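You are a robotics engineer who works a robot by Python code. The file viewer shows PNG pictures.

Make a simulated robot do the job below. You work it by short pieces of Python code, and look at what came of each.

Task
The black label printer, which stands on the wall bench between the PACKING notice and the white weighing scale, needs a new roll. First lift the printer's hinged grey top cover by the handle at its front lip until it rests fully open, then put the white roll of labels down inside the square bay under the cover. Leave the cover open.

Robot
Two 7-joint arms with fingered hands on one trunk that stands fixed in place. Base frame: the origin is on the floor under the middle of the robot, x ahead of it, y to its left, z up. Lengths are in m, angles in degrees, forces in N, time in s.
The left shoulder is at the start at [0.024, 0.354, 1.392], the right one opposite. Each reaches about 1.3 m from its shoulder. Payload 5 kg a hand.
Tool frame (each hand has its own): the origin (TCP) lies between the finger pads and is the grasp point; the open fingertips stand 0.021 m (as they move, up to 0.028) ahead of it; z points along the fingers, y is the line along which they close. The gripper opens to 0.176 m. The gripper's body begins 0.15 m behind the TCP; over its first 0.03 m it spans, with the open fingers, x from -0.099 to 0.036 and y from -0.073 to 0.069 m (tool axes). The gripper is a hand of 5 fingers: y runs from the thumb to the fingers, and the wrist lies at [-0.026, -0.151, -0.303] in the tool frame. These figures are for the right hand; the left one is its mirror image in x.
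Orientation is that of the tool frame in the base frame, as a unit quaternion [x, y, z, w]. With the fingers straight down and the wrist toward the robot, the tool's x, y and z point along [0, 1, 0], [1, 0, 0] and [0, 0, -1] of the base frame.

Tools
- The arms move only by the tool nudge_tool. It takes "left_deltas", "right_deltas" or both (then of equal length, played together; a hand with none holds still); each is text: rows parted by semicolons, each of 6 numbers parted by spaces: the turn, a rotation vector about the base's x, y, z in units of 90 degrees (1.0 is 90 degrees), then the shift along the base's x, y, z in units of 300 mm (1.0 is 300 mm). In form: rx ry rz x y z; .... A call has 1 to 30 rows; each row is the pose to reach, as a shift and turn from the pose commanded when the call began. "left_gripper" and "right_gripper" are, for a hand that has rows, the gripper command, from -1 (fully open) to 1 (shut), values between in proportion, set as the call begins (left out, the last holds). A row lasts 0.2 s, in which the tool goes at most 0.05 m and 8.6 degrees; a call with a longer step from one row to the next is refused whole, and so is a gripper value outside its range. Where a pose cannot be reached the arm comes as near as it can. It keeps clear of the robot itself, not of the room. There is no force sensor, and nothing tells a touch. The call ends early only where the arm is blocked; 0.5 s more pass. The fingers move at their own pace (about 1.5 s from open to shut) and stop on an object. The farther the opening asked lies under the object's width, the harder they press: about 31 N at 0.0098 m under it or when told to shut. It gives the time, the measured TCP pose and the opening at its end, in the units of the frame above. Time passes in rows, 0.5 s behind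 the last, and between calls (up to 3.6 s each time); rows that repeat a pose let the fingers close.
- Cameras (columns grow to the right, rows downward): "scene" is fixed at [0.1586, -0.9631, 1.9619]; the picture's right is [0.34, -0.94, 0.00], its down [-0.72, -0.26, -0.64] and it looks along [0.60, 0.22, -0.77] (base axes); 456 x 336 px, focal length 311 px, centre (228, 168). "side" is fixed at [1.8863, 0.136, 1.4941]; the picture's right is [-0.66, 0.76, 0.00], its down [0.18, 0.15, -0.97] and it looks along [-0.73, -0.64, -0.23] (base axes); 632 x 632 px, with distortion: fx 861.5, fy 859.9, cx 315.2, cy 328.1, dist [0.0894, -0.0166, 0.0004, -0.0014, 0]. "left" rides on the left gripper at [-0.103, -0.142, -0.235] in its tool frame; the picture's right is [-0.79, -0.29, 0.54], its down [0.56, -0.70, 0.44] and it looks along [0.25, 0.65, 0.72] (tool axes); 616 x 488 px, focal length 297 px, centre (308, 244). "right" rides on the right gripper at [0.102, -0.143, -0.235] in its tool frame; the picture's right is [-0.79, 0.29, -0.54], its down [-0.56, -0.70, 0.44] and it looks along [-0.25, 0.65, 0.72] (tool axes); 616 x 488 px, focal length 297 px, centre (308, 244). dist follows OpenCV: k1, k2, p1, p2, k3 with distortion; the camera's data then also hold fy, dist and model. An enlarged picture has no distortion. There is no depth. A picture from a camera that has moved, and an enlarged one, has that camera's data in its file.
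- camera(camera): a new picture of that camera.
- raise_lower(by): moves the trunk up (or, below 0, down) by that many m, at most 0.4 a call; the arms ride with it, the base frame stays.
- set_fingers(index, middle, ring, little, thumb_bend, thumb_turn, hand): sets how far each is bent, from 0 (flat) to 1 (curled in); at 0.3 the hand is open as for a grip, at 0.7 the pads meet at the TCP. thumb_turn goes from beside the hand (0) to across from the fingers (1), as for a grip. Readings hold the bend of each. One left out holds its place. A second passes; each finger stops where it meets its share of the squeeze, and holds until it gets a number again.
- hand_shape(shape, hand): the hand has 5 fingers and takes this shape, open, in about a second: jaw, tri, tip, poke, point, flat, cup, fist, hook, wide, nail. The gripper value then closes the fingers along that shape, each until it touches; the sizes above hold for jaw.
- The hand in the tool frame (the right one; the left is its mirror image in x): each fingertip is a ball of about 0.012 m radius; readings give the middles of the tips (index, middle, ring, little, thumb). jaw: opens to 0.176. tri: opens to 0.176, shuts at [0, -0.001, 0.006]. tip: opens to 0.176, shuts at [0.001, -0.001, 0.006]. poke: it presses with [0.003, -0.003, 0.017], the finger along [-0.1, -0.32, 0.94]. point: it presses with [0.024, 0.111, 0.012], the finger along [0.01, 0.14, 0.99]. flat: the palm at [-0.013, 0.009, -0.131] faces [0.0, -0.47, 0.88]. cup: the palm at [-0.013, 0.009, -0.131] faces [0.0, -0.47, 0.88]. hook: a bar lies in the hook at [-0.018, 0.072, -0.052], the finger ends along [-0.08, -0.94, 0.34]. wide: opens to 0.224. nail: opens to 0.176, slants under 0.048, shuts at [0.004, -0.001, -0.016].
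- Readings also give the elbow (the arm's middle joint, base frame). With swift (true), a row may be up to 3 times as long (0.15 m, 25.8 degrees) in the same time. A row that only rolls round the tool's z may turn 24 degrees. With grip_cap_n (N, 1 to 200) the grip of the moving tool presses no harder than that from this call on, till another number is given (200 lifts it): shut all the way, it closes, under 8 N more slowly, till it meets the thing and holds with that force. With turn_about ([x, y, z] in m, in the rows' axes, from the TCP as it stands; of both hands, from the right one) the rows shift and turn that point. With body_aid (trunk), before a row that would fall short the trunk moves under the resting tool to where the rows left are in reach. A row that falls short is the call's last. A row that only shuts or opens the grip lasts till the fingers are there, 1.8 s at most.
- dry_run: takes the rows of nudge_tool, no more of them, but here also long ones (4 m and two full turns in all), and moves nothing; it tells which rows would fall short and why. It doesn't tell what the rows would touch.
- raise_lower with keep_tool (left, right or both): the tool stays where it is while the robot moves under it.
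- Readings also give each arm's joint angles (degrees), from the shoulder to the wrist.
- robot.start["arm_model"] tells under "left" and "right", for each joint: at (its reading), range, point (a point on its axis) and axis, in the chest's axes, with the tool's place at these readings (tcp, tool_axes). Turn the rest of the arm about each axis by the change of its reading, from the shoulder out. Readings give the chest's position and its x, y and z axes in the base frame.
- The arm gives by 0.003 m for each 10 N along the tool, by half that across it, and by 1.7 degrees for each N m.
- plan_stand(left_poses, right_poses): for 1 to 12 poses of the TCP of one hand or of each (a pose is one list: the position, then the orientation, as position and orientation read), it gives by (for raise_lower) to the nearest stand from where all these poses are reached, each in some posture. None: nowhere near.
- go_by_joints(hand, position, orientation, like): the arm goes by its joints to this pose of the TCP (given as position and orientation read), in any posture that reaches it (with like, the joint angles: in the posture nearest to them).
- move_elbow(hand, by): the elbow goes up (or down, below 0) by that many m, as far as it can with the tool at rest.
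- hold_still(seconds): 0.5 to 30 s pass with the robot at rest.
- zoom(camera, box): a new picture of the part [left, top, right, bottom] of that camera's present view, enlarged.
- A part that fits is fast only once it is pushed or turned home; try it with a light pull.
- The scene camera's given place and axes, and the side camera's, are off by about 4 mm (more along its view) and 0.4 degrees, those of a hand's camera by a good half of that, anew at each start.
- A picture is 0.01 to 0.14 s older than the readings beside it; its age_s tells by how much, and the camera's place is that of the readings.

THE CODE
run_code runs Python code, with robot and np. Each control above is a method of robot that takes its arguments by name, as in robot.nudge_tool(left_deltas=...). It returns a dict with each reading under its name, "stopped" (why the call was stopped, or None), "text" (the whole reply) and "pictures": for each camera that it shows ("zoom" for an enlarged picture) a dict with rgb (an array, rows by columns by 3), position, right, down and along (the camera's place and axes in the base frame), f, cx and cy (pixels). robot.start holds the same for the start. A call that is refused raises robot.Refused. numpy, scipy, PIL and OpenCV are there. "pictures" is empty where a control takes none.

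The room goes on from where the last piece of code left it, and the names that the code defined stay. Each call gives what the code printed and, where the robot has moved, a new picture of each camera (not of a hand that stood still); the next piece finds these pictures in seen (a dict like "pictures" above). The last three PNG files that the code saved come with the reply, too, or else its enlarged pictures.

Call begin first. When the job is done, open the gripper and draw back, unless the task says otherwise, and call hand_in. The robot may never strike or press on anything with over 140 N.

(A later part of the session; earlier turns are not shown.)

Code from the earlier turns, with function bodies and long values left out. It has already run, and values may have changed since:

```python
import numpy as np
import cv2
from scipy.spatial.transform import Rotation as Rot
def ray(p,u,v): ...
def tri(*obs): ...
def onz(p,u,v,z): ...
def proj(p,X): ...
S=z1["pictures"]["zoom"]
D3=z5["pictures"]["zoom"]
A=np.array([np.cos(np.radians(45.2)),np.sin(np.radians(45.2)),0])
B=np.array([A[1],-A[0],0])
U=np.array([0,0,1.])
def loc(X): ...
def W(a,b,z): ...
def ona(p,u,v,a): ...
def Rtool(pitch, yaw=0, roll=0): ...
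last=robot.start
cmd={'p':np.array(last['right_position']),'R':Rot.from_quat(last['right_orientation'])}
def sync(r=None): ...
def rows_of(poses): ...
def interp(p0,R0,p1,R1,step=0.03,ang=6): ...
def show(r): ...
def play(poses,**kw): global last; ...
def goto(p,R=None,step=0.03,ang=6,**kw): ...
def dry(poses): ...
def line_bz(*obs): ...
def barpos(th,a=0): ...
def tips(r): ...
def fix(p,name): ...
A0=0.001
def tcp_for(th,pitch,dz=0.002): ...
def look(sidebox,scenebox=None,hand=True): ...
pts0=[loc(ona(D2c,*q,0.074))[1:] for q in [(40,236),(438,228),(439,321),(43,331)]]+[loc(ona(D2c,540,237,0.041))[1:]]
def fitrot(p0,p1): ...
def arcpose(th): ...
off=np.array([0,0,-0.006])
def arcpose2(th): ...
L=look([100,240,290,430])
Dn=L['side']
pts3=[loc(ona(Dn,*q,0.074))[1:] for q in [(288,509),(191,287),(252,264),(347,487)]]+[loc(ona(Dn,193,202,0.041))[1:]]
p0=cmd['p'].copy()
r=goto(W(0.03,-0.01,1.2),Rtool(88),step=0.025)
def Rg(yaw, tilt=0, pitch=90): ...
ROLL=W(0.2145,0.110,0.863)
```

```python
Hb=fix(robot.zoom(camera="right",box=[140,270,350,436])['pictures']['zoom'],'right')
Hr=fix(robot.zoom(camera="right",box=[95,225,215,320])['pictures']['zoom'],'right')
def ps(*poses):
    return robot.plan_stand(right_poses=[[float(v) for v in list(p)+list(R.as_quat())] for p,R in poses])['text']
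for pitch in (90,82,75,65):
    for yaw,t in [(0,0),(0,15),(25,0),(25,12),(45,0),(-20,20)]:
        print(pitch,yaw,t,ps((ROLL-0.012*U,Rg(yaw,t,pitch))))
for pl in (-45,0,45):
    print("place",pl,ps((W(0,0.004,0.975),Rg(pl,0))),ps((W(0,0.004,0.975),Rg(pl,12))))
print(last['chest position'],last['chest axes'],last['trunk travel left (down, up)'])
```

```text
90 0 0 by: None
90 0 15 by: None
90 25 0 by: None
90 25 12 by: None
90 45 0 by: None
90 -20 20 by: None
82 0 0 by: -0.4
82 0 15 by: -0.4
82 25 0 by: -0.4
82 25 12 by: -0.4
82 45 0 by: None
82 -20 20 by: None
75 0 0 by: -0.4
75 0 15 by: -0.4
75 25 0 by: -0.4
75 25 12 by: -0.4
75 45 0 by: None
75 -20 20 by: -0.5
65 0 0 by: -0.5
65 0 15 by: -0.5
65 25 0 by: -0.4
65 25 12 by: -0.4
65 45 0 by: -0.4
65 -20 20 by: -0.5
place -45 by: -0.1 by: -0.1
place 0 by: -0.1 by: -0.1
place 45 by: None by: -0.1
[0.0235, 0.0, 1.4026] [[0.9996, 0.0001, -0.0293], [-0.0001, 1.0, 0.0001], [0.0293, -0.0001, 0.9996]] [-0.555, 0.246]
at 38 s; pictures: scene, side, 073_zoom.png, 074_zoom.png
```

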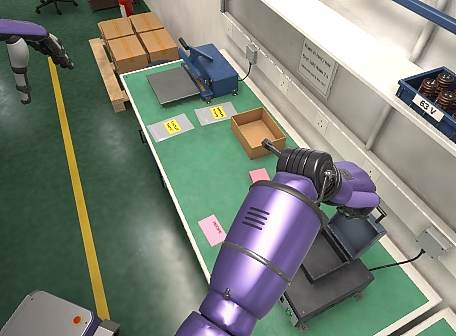

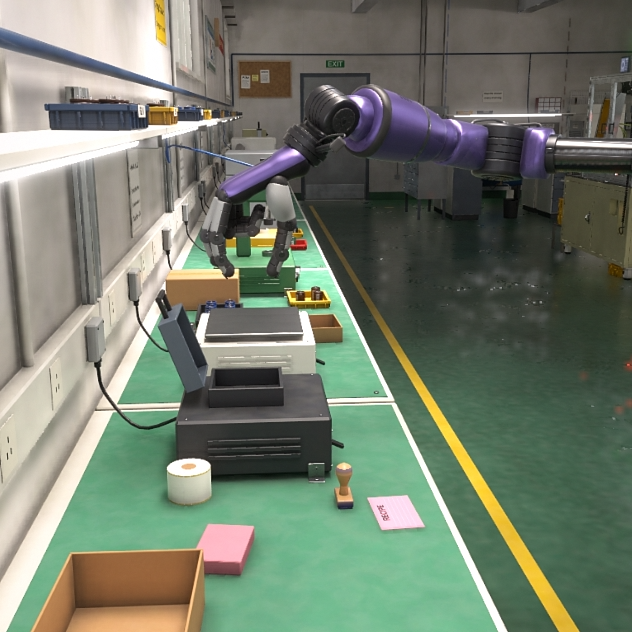

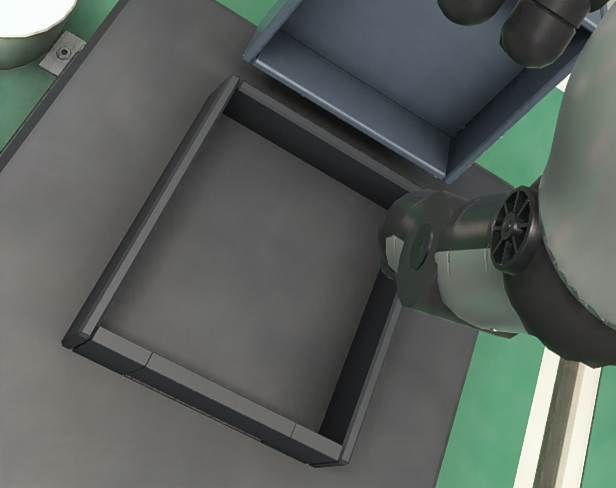

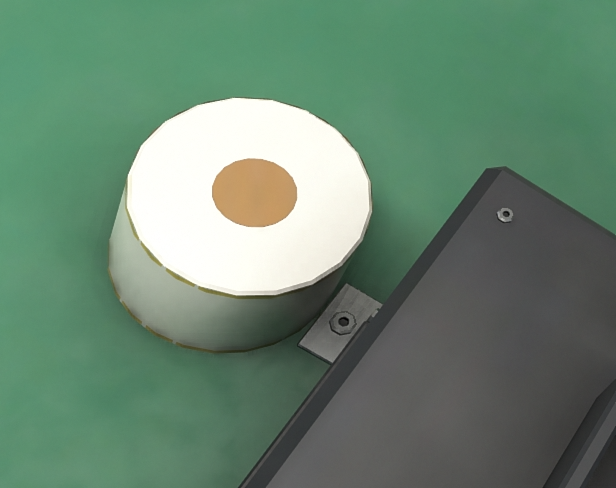

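```python
print("bay outer",[loc(onz(Hb,*q,0.9675)).round(4) for q in [(232,76),(62,344),(349,463)]])
print("bay inner",[loc(onz(Hb,*q,0.9675)).round(4) for q in [(237,91),(101,327),(343,446)]])
print("floor corner",[loc(onz(Hb,*q,0.9275)).round(4) for q in [(223,112)]])
X,e=tri((Hr,255,192),(fix(D3,'side'),307,230),(fix(S,'scene'),203,52));print("roll",loc(X),e)
rim=[(127,190),(145,135),(195,102),(260,98),(320,119),(362,165),(371,210),(352,252),(300,288),(240,295),(170,268)]
P=np.array([loc(onz(Hr,*q,0.863))[:2] for q in rim]);sol=np.linalg.lstsq(np.c_[2*P,np.ones(len(P))],(P**2).sum(1),rcond=None)[0]
print("roll centre",sol[:2],"r",np.sqrt(sol[2]+sol[0]**2+sol[1]**2))
print("printer corner",loc(onz(Hr,487,168,0.924)),loc(onz(Hr,240,486,0.924)),"bracket",loc(onz(Hr,346,284,0.808)),loc(onz(Hr,299,346,0.808)))
r=goto(W(0.2,-0.06,1.17),Rg(10,8,82),step=0.03)
r=goto(W(0.24,-0.04,1.06),Rg(22,12,81),step=0.03)
r=robot.raise_lower(by=-0.25,keep_tool="right");last=r;show(r)
print(r['text'])
```

```text
bay outer [array([0.0747, 0.0824, 0.9675]), array([ 0.0793, -0.0718,  0.9675]), array([-0.0722, -0.0647,  0.9675])]
bay inner [array([0.068 , 0.076 , 0.9675]), array([ 0.068 , -0.0591,  0.9675]), array([-0.0661, -0.0591,  0.9675])]
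floor corner [array([0.0636, 0.0802, 0.9275])]
roll [0.2137 0.1124 0.8638] [0.0047, 0.0017, 0.0031]
roll centre [0.2134 0.1172] r 0.03989852459833941
printer corner [0.1506 0.1404 0.924 ] [0.1522 0.0054 0.924 ] bracket [0.1719 0.1307 0.808 ] [0.1714 0.0993 0.808 ]
t 39.7 stopped None loc [ 0.1978 -0.0567  1.1687] err(a,b,z) [-0.0022  0.0033 -0.0013] rot err [ 0.06  0.34 -0.25] w 0.0594
  joints [84.9, 77.9, -76.8, 88.4, 50.5, -70.6, 47.5] elbow [-0.1839 -0.552   1.4018] bend [0.56, 0.56, 0.95, 0.96, 0.57, 1.0]
t 41.0 stopped None loc [ 0.2384 -0.0386  1.0583] err(a,b,z) [-0.0016  0.0014 -0.0017] rot err [ 0.02  0.74 -0.12] w 0.0594
  joints [76.3, 75.0, -78.8, 84.8, 47.4, -56.3, 42.6] elbow [-0.1637 -0.5446  1.3763] bend [0.56, 0.56, 0.95, 0.96, 0.57, 1.0]
t 45.5 stopped None loc [ 0.2369 -0.0375  1.0611] err(a,b,z) [-0.0031  0.0025  0.0011] rot err [ 0.01  0.33 -0.  ] w 0.0594
  joints [100.0, 74.8, -71.2, 85.0, 55.8, -76.6, 27.5] elbow [-0.1437 -0.5231  1.1764] bend [0.56, 0.56, 0.95, 0.96, 0.57, 1.0]
time: 45.5
left_position: [0.7849, -0.1054, 1.101]
left_orientation: [0.707, 0.707, 0.0, -0.001]
left_width: 0.1754
left_shape: jaw
left_bend: [0.3, 0.3, 0.3, 0.3, 0.3, 0.97]
left_fingertips: [[-0.0103, 0.1003, 0.006], [0.0194, 0.1002, 0.0068], [0.0483, 0.1012, 0.0], [0.0751, 0.0982, -0.0318], [0.0002, -0.1005, 0.0038]]
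left_joint angles: [120.9, 5.7, -89.2, 85.5, -103.8, 88.3, -100.1]
left_elbow: [0.5078, 0.3642, 1.3584]
right_position: [0.8273, -0.8995, 1.0611]
right_orientation: [0.83, 0.542, -0.046, 0.121]
right_width: 0.0594
right_shape: tri
right_bend: [0.56, 0.56, 0.95, 0.96, 0.57, 1.0]
right_fingertips: [[0.0151, 0.043, 0.0065], [-0.0153, 0.044, 0.0073], [-0.044, -0.0128, -0.0962], [-0.0623, -0.0151, -0.1079], [-0.0011, -0.0441, 0.0055]]
right_joint angles: [100.0, 74.8, -71.2, 85.0, 55.8, -76.6, 27.5]
right_elbow: [0.2146, -0.8274, 1.1764]
trunk travel left (down, up): [-0.316, 0.485]
chest position: [0.0478, -0.0003, 1.1573]
chest axes: [[0.9906, 0.0001, -0.1371], [0.0, 1.0, 0.0002], [0.1371, -0.0002, 0.9906]]
at 45 s; pictures: scene, right, left, side
```

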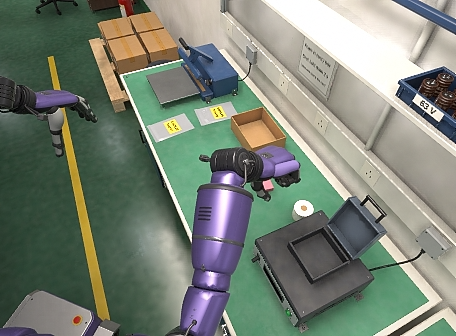

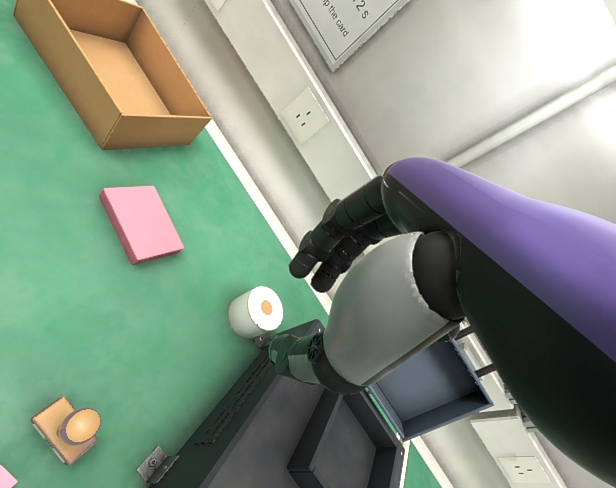

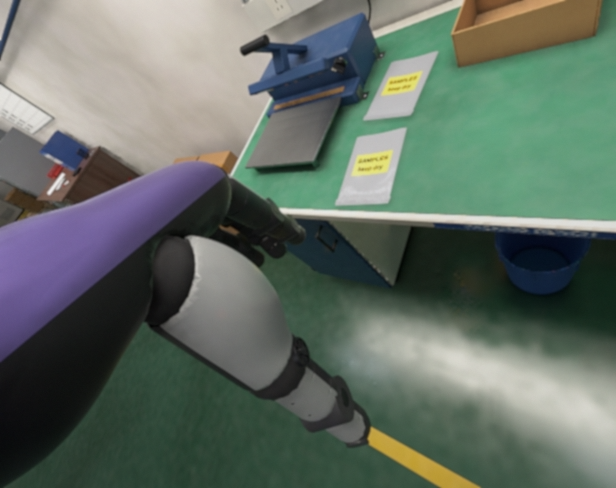

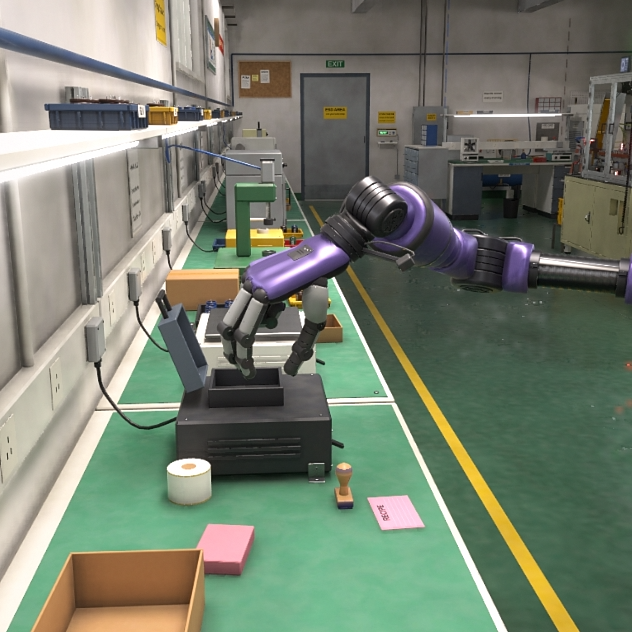

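```python
Hr2=fix(robot.zoom(camera="right",box=[210,270,330,365])['pictures']['zoom'],'right')
ROLL=W(0.2137,0.113,0.863)
print(proj(Hr2,ROLL))
for yaw,t,pi in [(25,12,82),(25,12,85),(30,15,84)]:
    RG=Rg(yaw,t,pi)
    print(yaw,t,pi,"wrist",loc(ROLL+RG.apply([-0.026,-0.151,-0.303])))
    dry([(ROLL+0.12*U,RG),(ROLL+0.05*U,RG),(ROLL-0.015*U,RG),(ROLL+0.18*U,RG),(W(0.1,-0.03,1.05),Rg(0,t,pi)),(W(0,0,1.05),Rg(-45,t,pi)),(W(0,0,0.97),Rg(-45,t,pi))])
```

```text
[293.3779 201.9789]
25 12 82 wrist [ 0.1668 -0.0765  1.1408]
every row is in reach
right fingertips at the last pose, as now bent (base frame): [[0.699, -1.141, 0.966], [0.67, -1.141, 0.972], [0.663, -1.07, 1.07], [0.647, -1.066, 1.085], [0.684, -1.053, 0.959]]
25 12 85 wrist [ 0.1731 -0.063   1.1505]
every row is in reach
right fingertips at the last pose, as now bent (base frame): [[0.699, -1.141, 0.963], [0.67, -1.141, 0.97], [0.663, -1.075, 1.071], [0.647, -1.072, 1.087], [0.684, -1.052, 0.961]]
30 15 84 wrist [ 0.1691 -0.0708  1.145 ]
every row is in reach
right fingertips at the last pose, as now bent (base frame): [[0.699, -1.141, 0.963], [0.67, -1.141, 0.971], [0.669, -1.074, 1.072], [0.654, -1.07, 1.088], [0.684, -1.053, 0.961]]
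at 45 s; pictures: scene, side, 110_zoom.png
```

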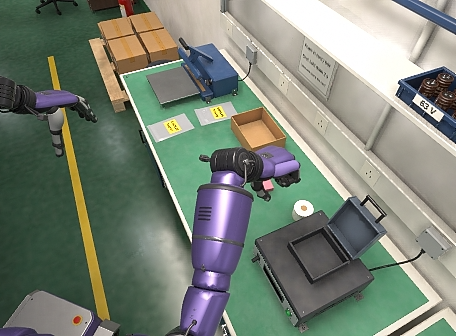

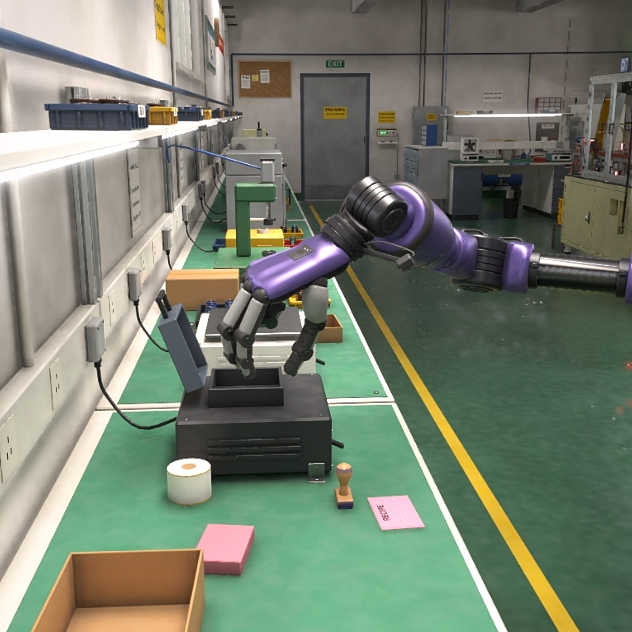

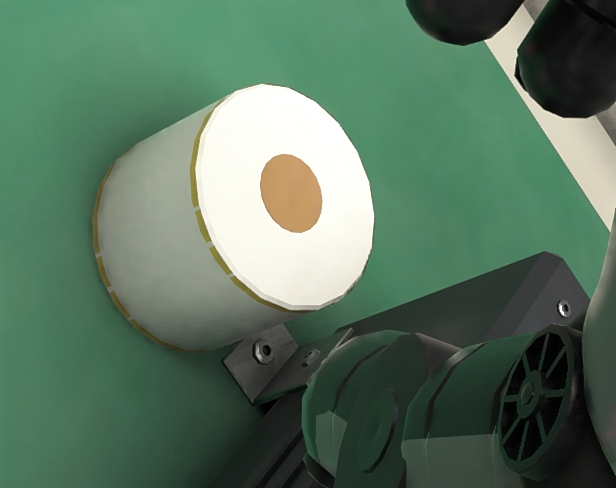

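```python
X,e=tri((Hr2,291,193),(Hr,255,192),(fix(D3,'side'),307,230),(fix(S,'scene'),203,52));print("roll",loc(X),e)
ROLL=W(0.214,0.112,0.864)
TILT,PITCH=13,85
RG=Rg(28,TILT,PITCH)
r=goto(ROLL+0.13*U+0.005*A,RG,step=0.025,right_gripper=-0.33)
r=goto(ROLL+0.045*U,RG,step=0.015)
print([loc(t).round(4) for t in tips(r)])
L=look([110,340,290,520],[250,140,370,228])
```

```text
roll [0.2147 0.1127 0.8637] [0.0022, 0.0048, 0.0019, 0.0032]
t 47.3 stopped None loc [0.218  0.1147 0.9939] err(a,b,z) [-0.001   0.0027 -0.0001] rot err [ 0.84  1.01 -0.34] w 0.1151
  joints [98.8, 58.8, -68.6, 43.3, 63.0, -64.2, -3.3] elbow [-0.0129 -0.4802  1.178 ] bend [0.43, 0.44, 0.95, 0.96, 0.45, 0.99]
t 49.0 stopped None loc [0.2115 0.1138 0.9078] err(a,b,z) [-0.0025  0.0018 -0.0012] rot err [-0.26  0.37 -0.14] w 0.1151
  joints [90.7, 62.5, -69.6, 49.4, 63.8, -57.2, 1.6] elbow [-0.045  -0.489   1.1409] bend [0.43, 0.44, 0.95, 0.96, 0.45, 0.99]
[array([0.2572, 0.1713, 0.9038]), array([0.2305, 0.1843, 0.9116]), array([0.1834, 0.1046, 1.0102]), array([0.1683, 0.1085, 1.0255]), array([0.1772, 0.0498, 0.897 ])]
at 49 s; pictures: scene, right, side, 117_zoom.png, 118_zoom.png, 119_zoom.png
```

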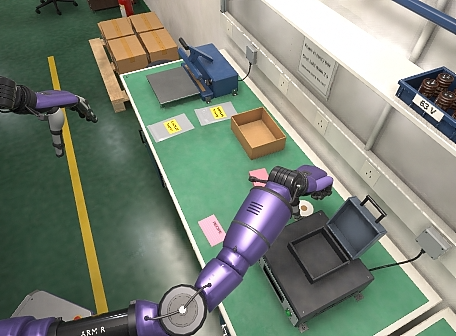

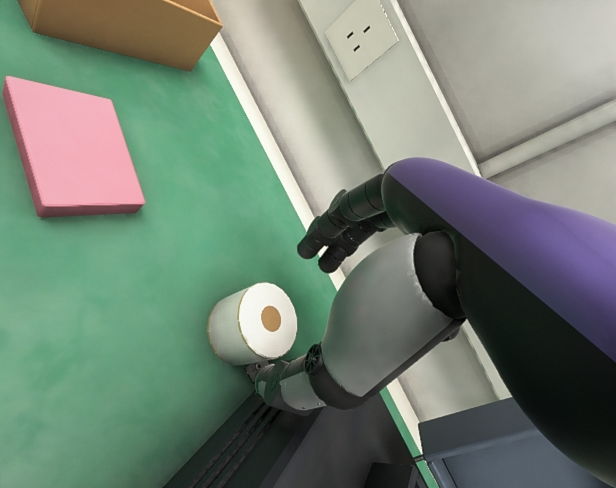

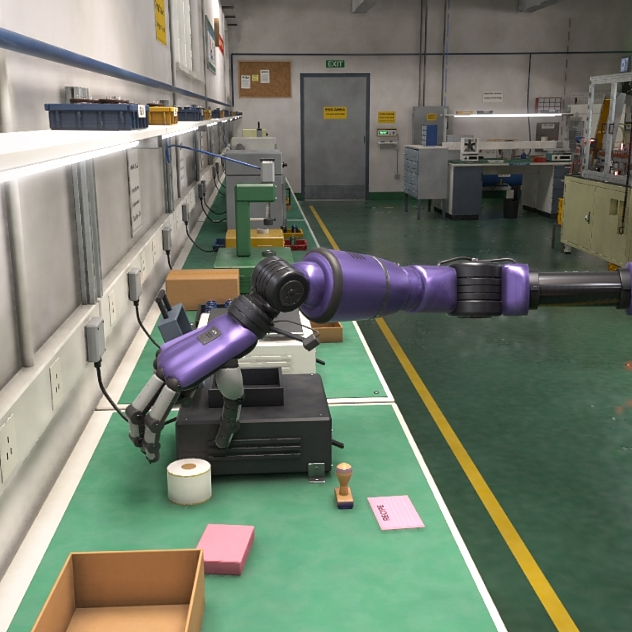

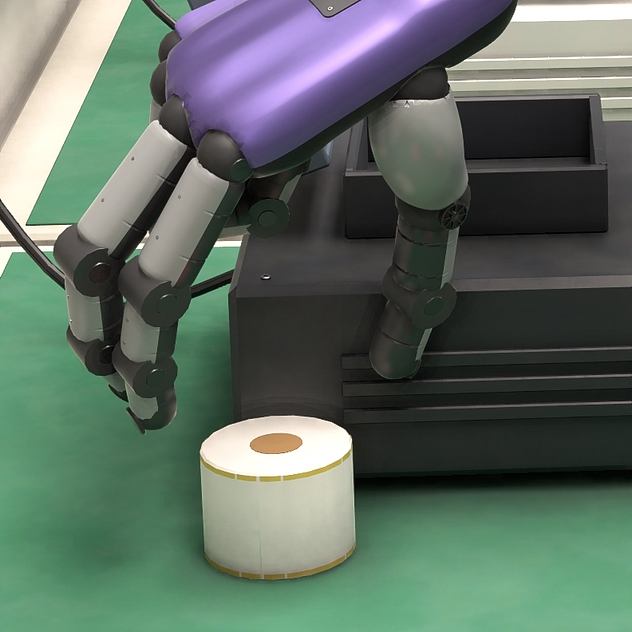

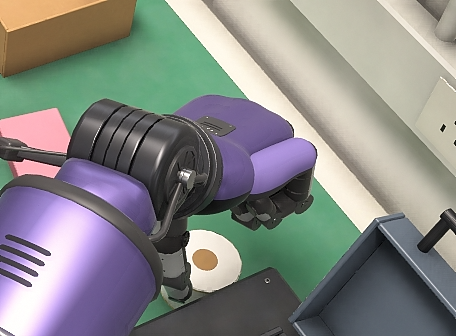

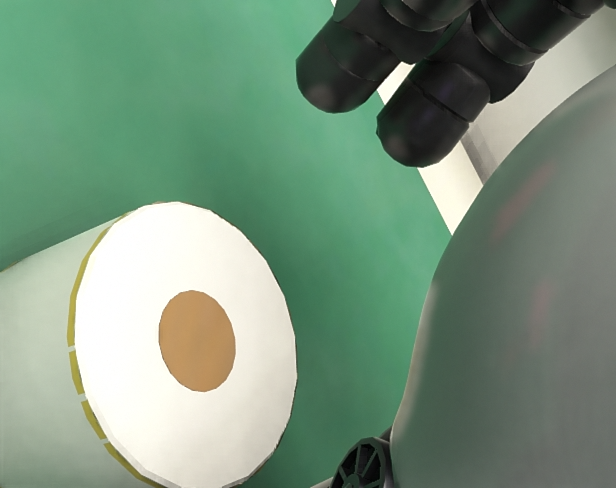

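```python
X,e=tri((L['right'],197,341),(L['side'],275,443),(L['scene'],204,260));print("roll",loc(X),e)
print(loc(onz(L['right'],197,341,0.8635)))
PG=ROLL-0.015*U+0.003*A-0.001*B
r=goto(PG+0.04*U,RG,step=0.01)
r=goto(PG,RG,step=0.008)
print([loc(t).round(4) for t in tips(r)])
L=look([110,350,290,530],[250,150,370,238])
```

```text
roll [0.2136 0.1104 0.8635] [0.0017, 0.0012, 0.002]
[0.212  0.1117 0.8635]
t 50.0 stopped None loc [0.2144 0.1112 0.8885] err(a,b,z) [-0.0026  0.0002 -0.0005] rot err [ 0.    0.43 -0.05] w 0.1151
  joints [88.9, 62.5, -69.3, 49.7, 63.7, -56.0, 2.5] elbow [-0.0405 -0.4844  1.1316] bend [0.43, 0.44, 0.95, 0.96, 0.45, 0.99]
t 51.6 stopped None loc [0.2127 0.1106 0.8495] err(a,b,z) [-0.0043 -0.0004  0.0005] rot err [-0.09  0.36 -0.04] w 0.1151
  joints [85.3, 62.7, -68.9, 50.2, 63.5, -53.0, 3.8] elbow [-0.0453 -0.489   1.1154] bend [0.43, 0.44, 0.95, 0.96, 0.45, 0.99]
[array([0.2585, 0.168 , 0.8455]), array([0.2318, 0.1811, 0.8532]), array([0.1843, 0.1017, 0.9518]), array([0.1693, 0.1056, 0.9671]), array([0.1783, 0.0466, 0.8387])]
at 52 s; pictures: scene, right, side, 123_zoom.png, 124_zoom.png, 125_zoom.png
```

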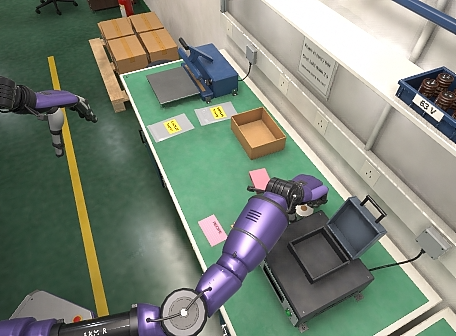

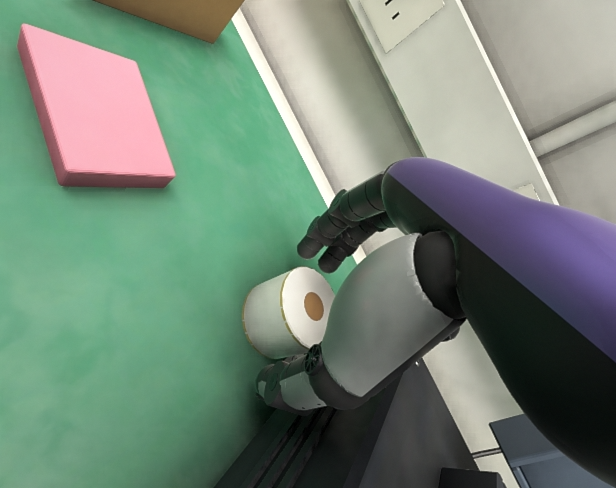

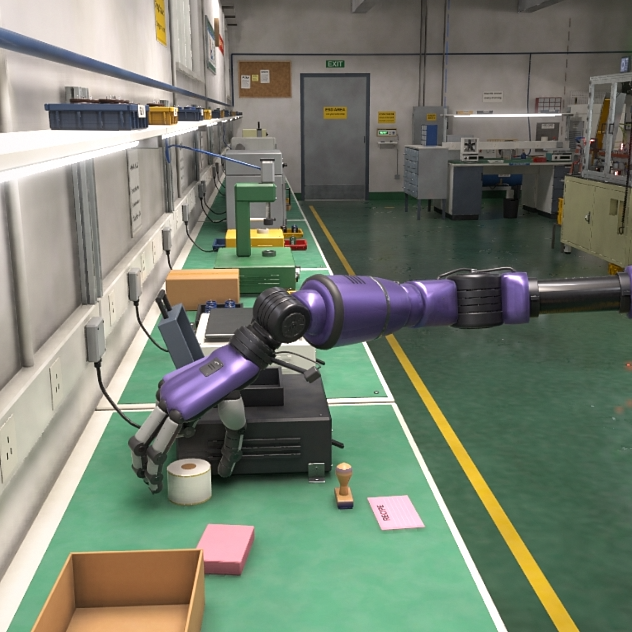

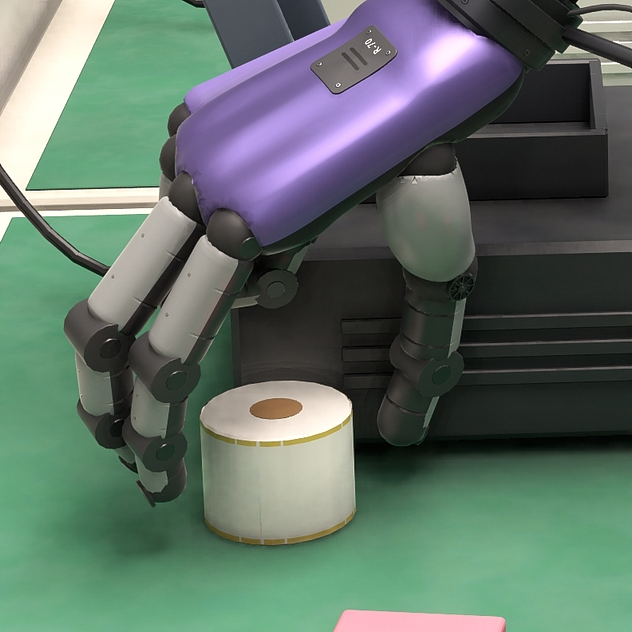

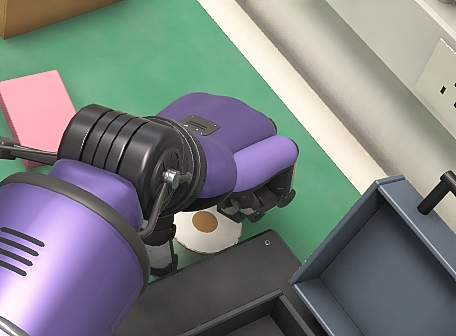

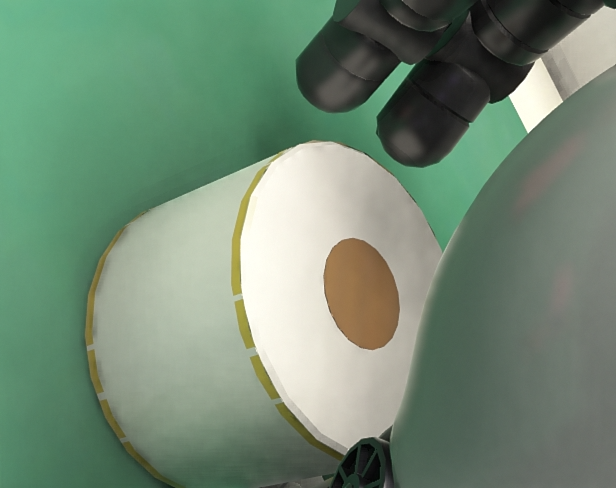

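```python
r=play([(cmd['p'],cmd['R'])]*7,right_gripper=1.0,grip_cap_n=16)
print(r['right_fingertips'],[loc(t).round(4) for t in tips(r)])
G0=fix(robot.zoom(camera="right",box=[220,230,380,357])['pictures']['zoom'],'right');rg=r
if 0.06<r['right_width']<0.09:
    r=goto(PG+0.02*U+0.003*A,RG,step=0.005)
L=look([110,350,290,530])
```

```text
t 54.7 stopped None loc [0.2135 0.1094 0.8491] err(a,b,z) [-0.0035 -0.0016  0.0001] rot err [-0.1   0.35 -0.13] w 0.0697
  joints [85.3, 62.7, -68.9, 50.2, 63.5, -53.0, 3.8] elbow [-0.0453 -0.489   1.1154] bend [0.55, 0.54, 1.0, 1.0, 0.54, 1.0]
[[0.0164, 0.0449, 0.0066], [-0.0152, 0.0466, 0.0071], [-0.0443, -0.0087, -0.1146], [-0.0649, -0.0098, -0.1232], [0.0, -0.0502, 0.0054]] [array([0.2476, 0.143 , 0.8426]), array([0.2209, 0.1584, 0.8495]), array([0.1898, 0.1009, 0.9697]), array([0.1728, 0.1074, 0.9826]), array([0.1892, 0.0662, 0.8398])]
t 56.2 stopped None loc [0.2184 0.1129 0.8674] err(a,b,z) [-0.0016  0.0019 -0.0016] rot err [-0.07  0.51 -0.15] w 0.0694
  joints [88.5, 62.3, -71.3, 49.5, 64.3, -54.2, 3.4] elbow [-0.041  -0.4844  1.1284] bend [0.55, 0.54, 1.0, 1.0, 0.54, 1.0]
at 56 s; pictures: scene, right, side, 128_zoom.png, 130_zoom.png, 131_zoom.png
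```

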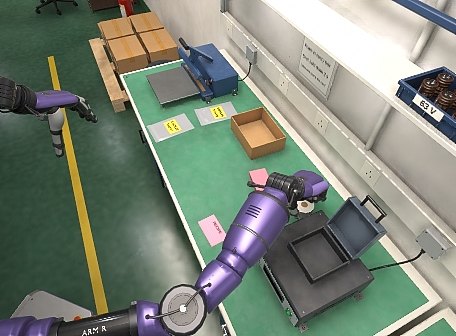

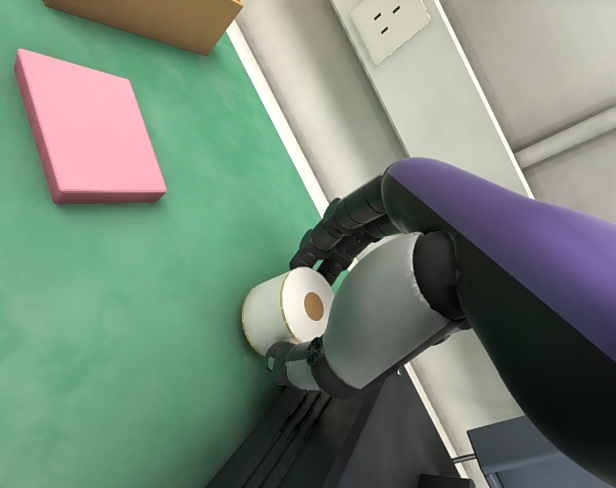

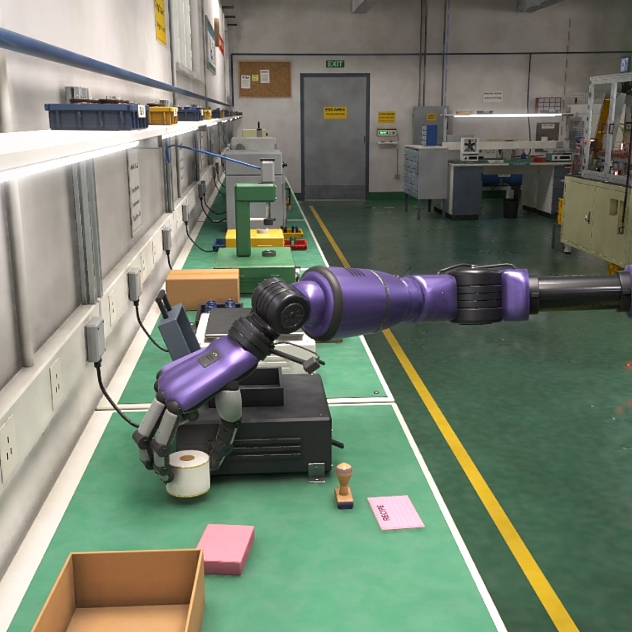

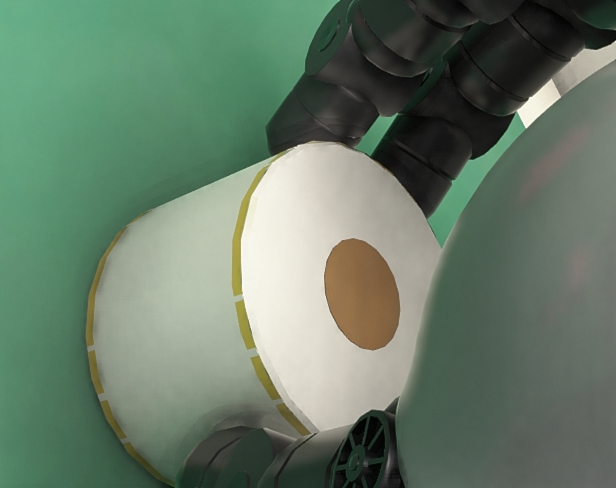

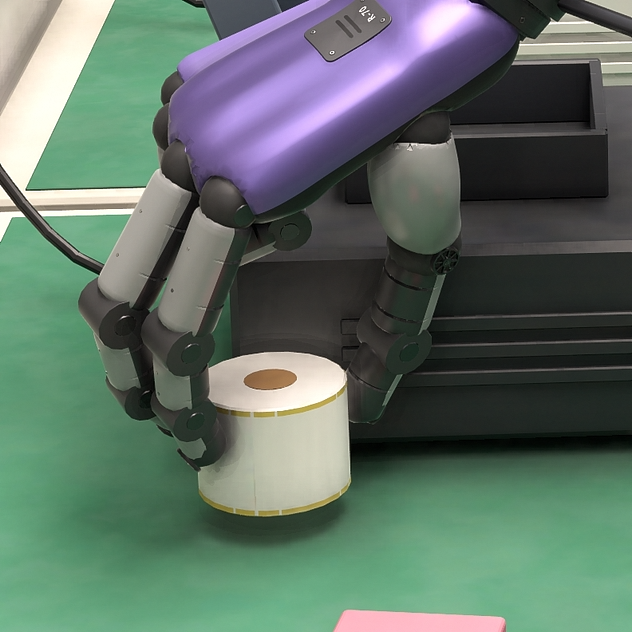

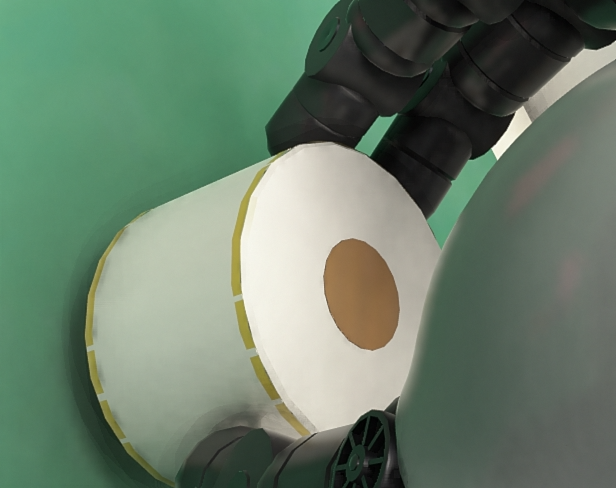

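```python
r=goto(W(0.232,0.095,0.96),RG,step=0.02)
RP=Rg(-45,TILT,PITCH)
path=interp(cmd['p'],cmd['R'],W(0.225,0.02,1.065),Rg(15,TILT,PITCH),0.02,4)
path+=interp(*path[-1],W(0.13,-0.02,1.07),Rg(-30,TILT,PITCH),0.02,5)
path+=interp(*path[-1],W(0.005,0.002,1.06),RP,0.02,4)
dry(path[:30])
r=play(path)
L=look([150,260,330,440],[270,180,390,268])
```

```text
t 57.7 stopped None loc [0.2298 0.0956 0.9605] err(a,b,z) [-0.0022  0.0006  0.0005] rot err [-0.19  0.28 -0.13] w 0.0694
  joints [94.2, 62.6, -68.8, 53.0, 61.6, -62.6, 3.7] elbow [-0.044  -0.4873  1.154 ] bend [0.55, 0.54, 1.0, 1.0, 0.54, 1.0]
every row is in reach
right fingertips at the last pose, as now bent (base frame): [[0.705, -1.14, 1.053], [0.675, -1.142, 1.06], [0.674, -1.077, 1.18], [0.656, -1.075, 1.193], [0.69, -1.044, 1.051]]
t 63.1 stopped None loc [0.0027 0.0023 1.0605] err(a,b,z) [-0.0023  0.0003  0.0005] rot err [ 0.29 -0.01 -0.01] w 0.0696
  joints [104.6, 63.9, -73.0, 52.7, 32.4, -105.9, 58.4] elbow [-0.0586 -0.4931  1.204 ] bend [0.55, 0.54, 1.0, 1.0, 0.54, 1.0]
at 63 s; pictures: scene, right, side, 136_zoom.png, 137_zoom.png, 138_zoom.png
```

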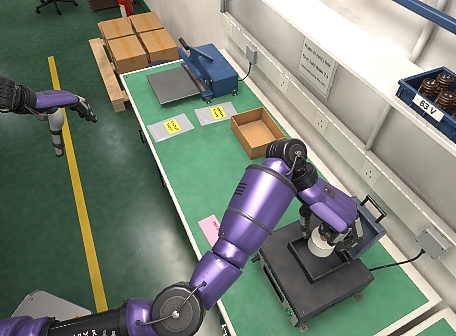

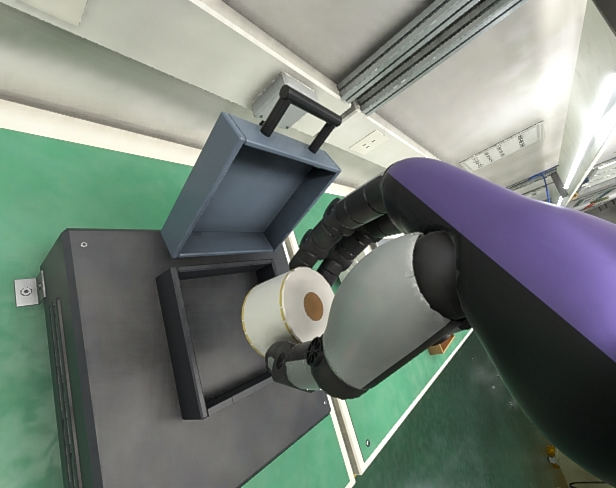

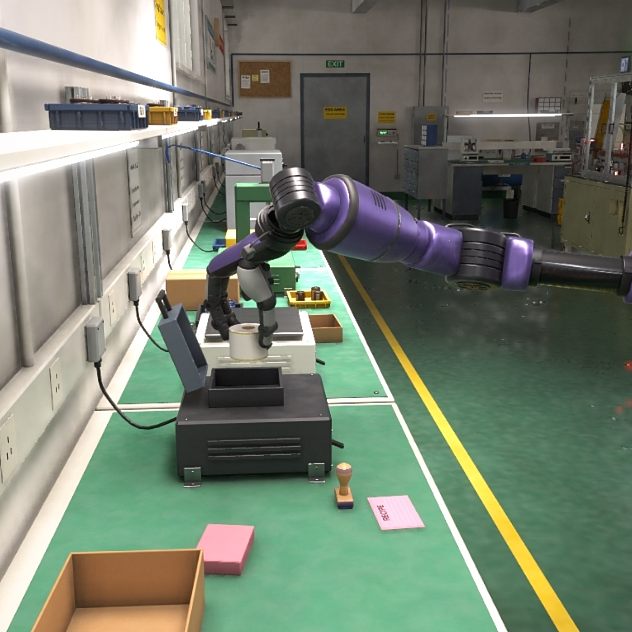

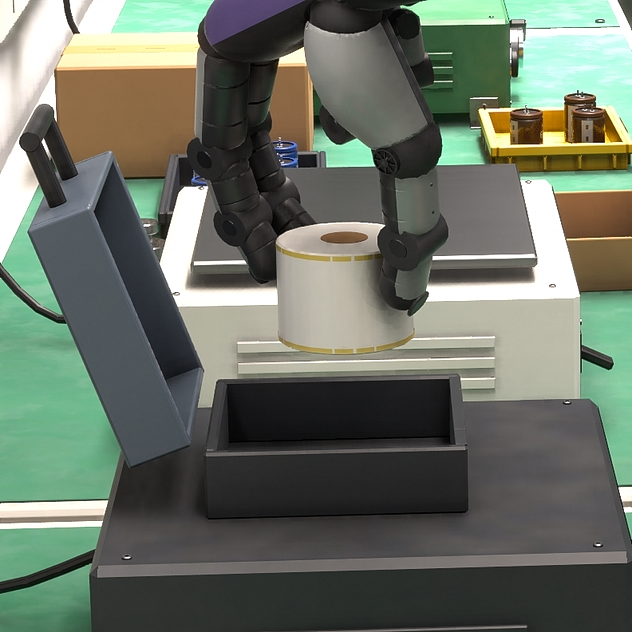

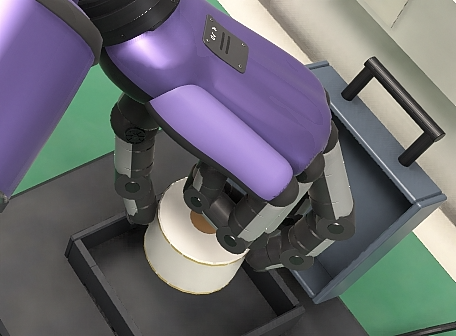

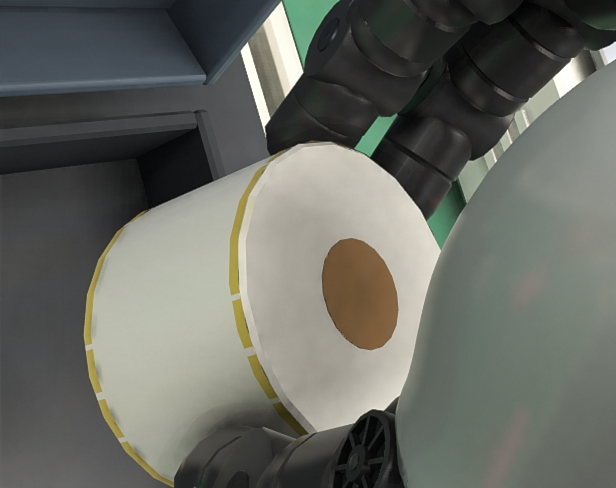

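```python
Dn=L['side']
print("far wall top/floor",loc(ona(Dn,228,383,-0.066)),loc(ona(Dn,229,442,-0.066)),loc(ona(Dn,448,437,-0.066)))
print("near wall top/base",loc(ona(Dn,206,456,0.074)),loc(ona(Dn,207,518,0.074)),loc(ona(Dn,467,448,0.074)))
print("hand: corner top/floor",loc(ona(L['right'],196,126,-0.066)),loc(ona(L['right'],138,159,-0.066)))
X,e=tri((L['right'],360,294),(Dn,344,237),(L['scene'],205,219));print("roll top",loc(X),e)
print("roll bottom",loc(ona(Dn,347,355,0.042)))
PP=W(0.0045,0.0035,0.9275+0.0435)
r=goto(PP+0.014*U,RP,step=0.01)
print([loc(t).round(4) for t in tips(r)])
L=look([170,290,320,440],[280,200,380,274])
```

```text
far wall top/floor [-0.066   0.0718  0.9658] [-0.066   0.0722  0.9281] [-0.066  -0.0621  0.9282]
near wall top/base [0.074  0.0785 0.9645] [0.074  0.079  0.9276] [ 0.074  -0.0692  0.9658]
hand: corner top/floor [-0.066   0.0786  0.9686] [-0.066   0.0775  0.9346]
roll top [ 0.003  -0.0009  1.0729] [0.0034, 0.0005, 0.0033]
roll bottom [ 0.042  -0.0019  1.0131]
t 65.1 stopped None loc [0.0035 0.0057 0.982 ] err(a,b,z) [-0.001   0.0022 -0.003 ] rot err [ 0.18  0.11 -0.  ] w 0.0696
  joints [96.8, 66.0, -72.3, 55.9, 35.2, -102.5, 63.9] elbow [-0.0718 -0.4965  1.1722] bend [0.55, 0.54, 1.0, 1.0, 0.54, 1.0]
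[array([-0.0185,  0.0481,  0.9757]), array([-0.0411,  0.0271,  0.9825]), array([ 0.0046, -0.019 ,  1.1025]), array([-0.0067, -0.0335,  1.1161]), array([ 0.0377, -0.0303,  0.9725])]
at 65 s; pictures: scene, right, side, 141_zoom.png, 142_zoom.png, 143_zoom.png
```

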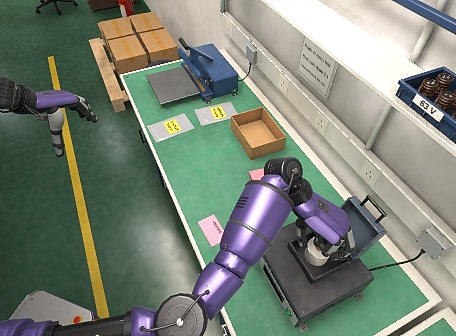

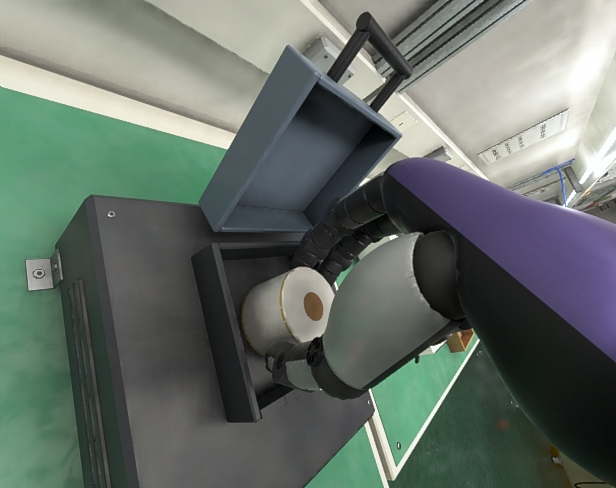

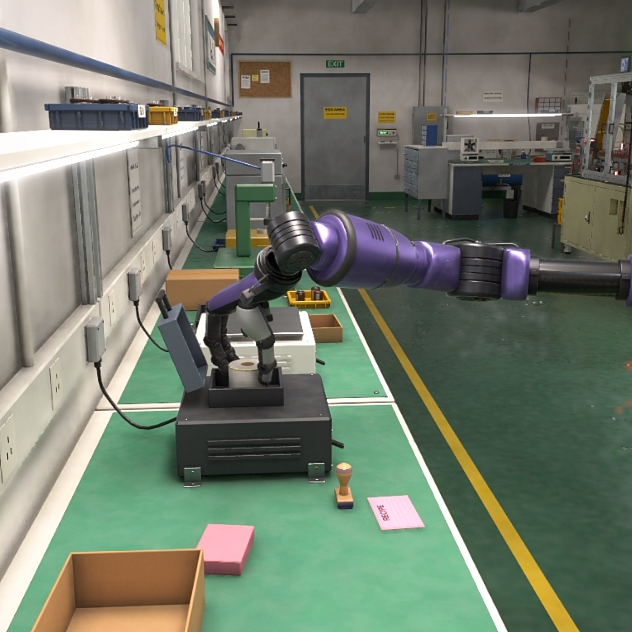

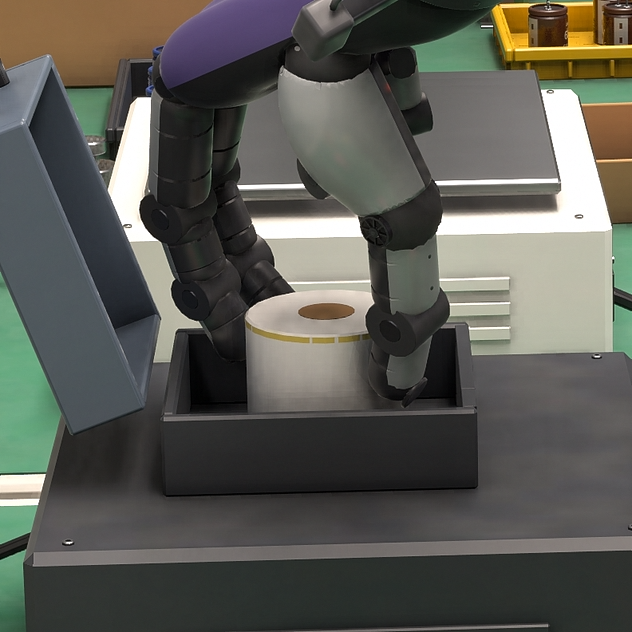

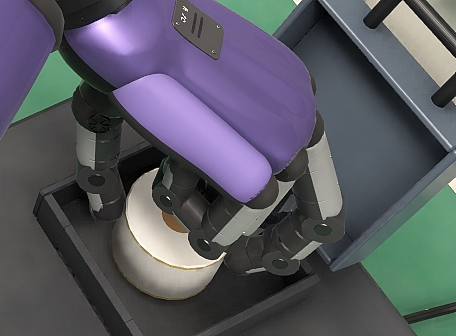

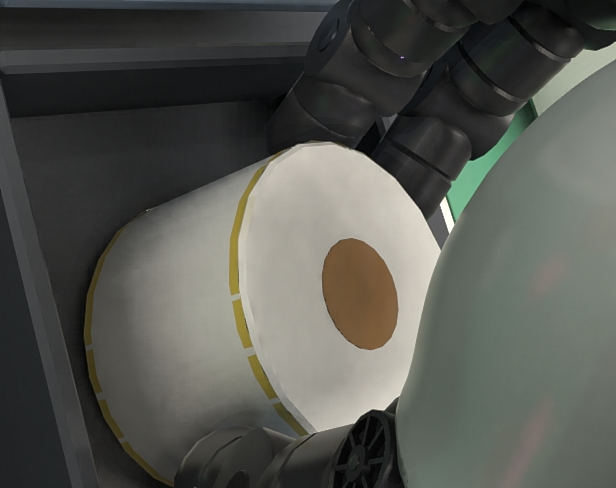

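```python
def core(p):
    im=p['rgb'].astype(int);m=((im[...,0]-im[...,2]>35)&(im[...,0]-im[...,1]>18)&(im[...,0]>60)).astype(np.uint8)
    n,lab,st,ce=cv2.connectedComponentsWithStats(m)
    c=proj(p,np.array(last['right_position'])+0.013*U)
    k=[i for i in range(1,n) if st[i,4]>200];i=min(k,key=lambda i:np.linalg.norm(ce[i]-c));return ce[i]
print(core(L['side']),loc(ona(L['side'],*core(L['side']),0.003)),core(L['right']))
for dz in (0.008,0.005,0.002):
    r=goto(PP+dz*U,RP,step=0.003)
    Dn=fix(robot.zoom(camera="side",box=[195,320,300,425])['pictures']['zoom'],'side')
    print("   roll top",loc(ona(Dn,*core(Dn),0.003)))
Hn=fix(robot.zoom(camera="right",box=[220,230,380,357])['pictures']['zoom'],'right');print(core(Hn))
```

```text
[326.0041 310.5784] [0.003  0.0018 0.9963] [359.9256 293.5957]
t 66.2 stopped None loc [0.0022 0.0052 0.9795] err(a,b,z) [-0.0023  0.0017  0.0005] rot err [ 0.18  0.11 -0.  ] w 0.0696
  joints [96.4, 66.1, -72.2, 55.9, 35.4, -102.2, 64.2] elbow [-0.0707 -0.4959  1.1695] bend [0.55, 0.54, 1.0, 1.0, 0.54, 1.0]
   roll top [0.003  0.002  0.9921]
t 66.9 stopped None loc [0.002  0.0052 0.9767] err(a,b,z) [-0.0025  0.0017  0.0007] rot err [ 0.18  0.11 -0.  ] w 0.0696
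  joints [96.1, 66.2, -72.1, 56.1, 35.4, -102.0, 64.3] elbow [-0.0727 -0.4978  1.1702] bend [0.55, 0.54, 1.0, 1.0, 0.54, 1.0]
   roll top [0.003  0.002  0.9897]
t 67.8 stopped None loc [0.0015 0.0061 0.9741] err(a,b,z) [-0.003   0.0026  0.0011] rot err [ 0.29  0.11 -0.01] w 0.0696
  joints [95.9, 66.2, -72.0, 55.9, 35.5, -101.9, 64.4] elbow [-0.0711 -0.4965  1.1681] bend [0.55, 0.54, 1.0, 1.0, 0.54, 1.0]
   roll top [0.003  0.0025 0.9875]
[360.5687 293.4197]
at 68 s; pictures: scene, right, side, 148_zoom.png, 150_zoom.png, 151_zoom.png
```

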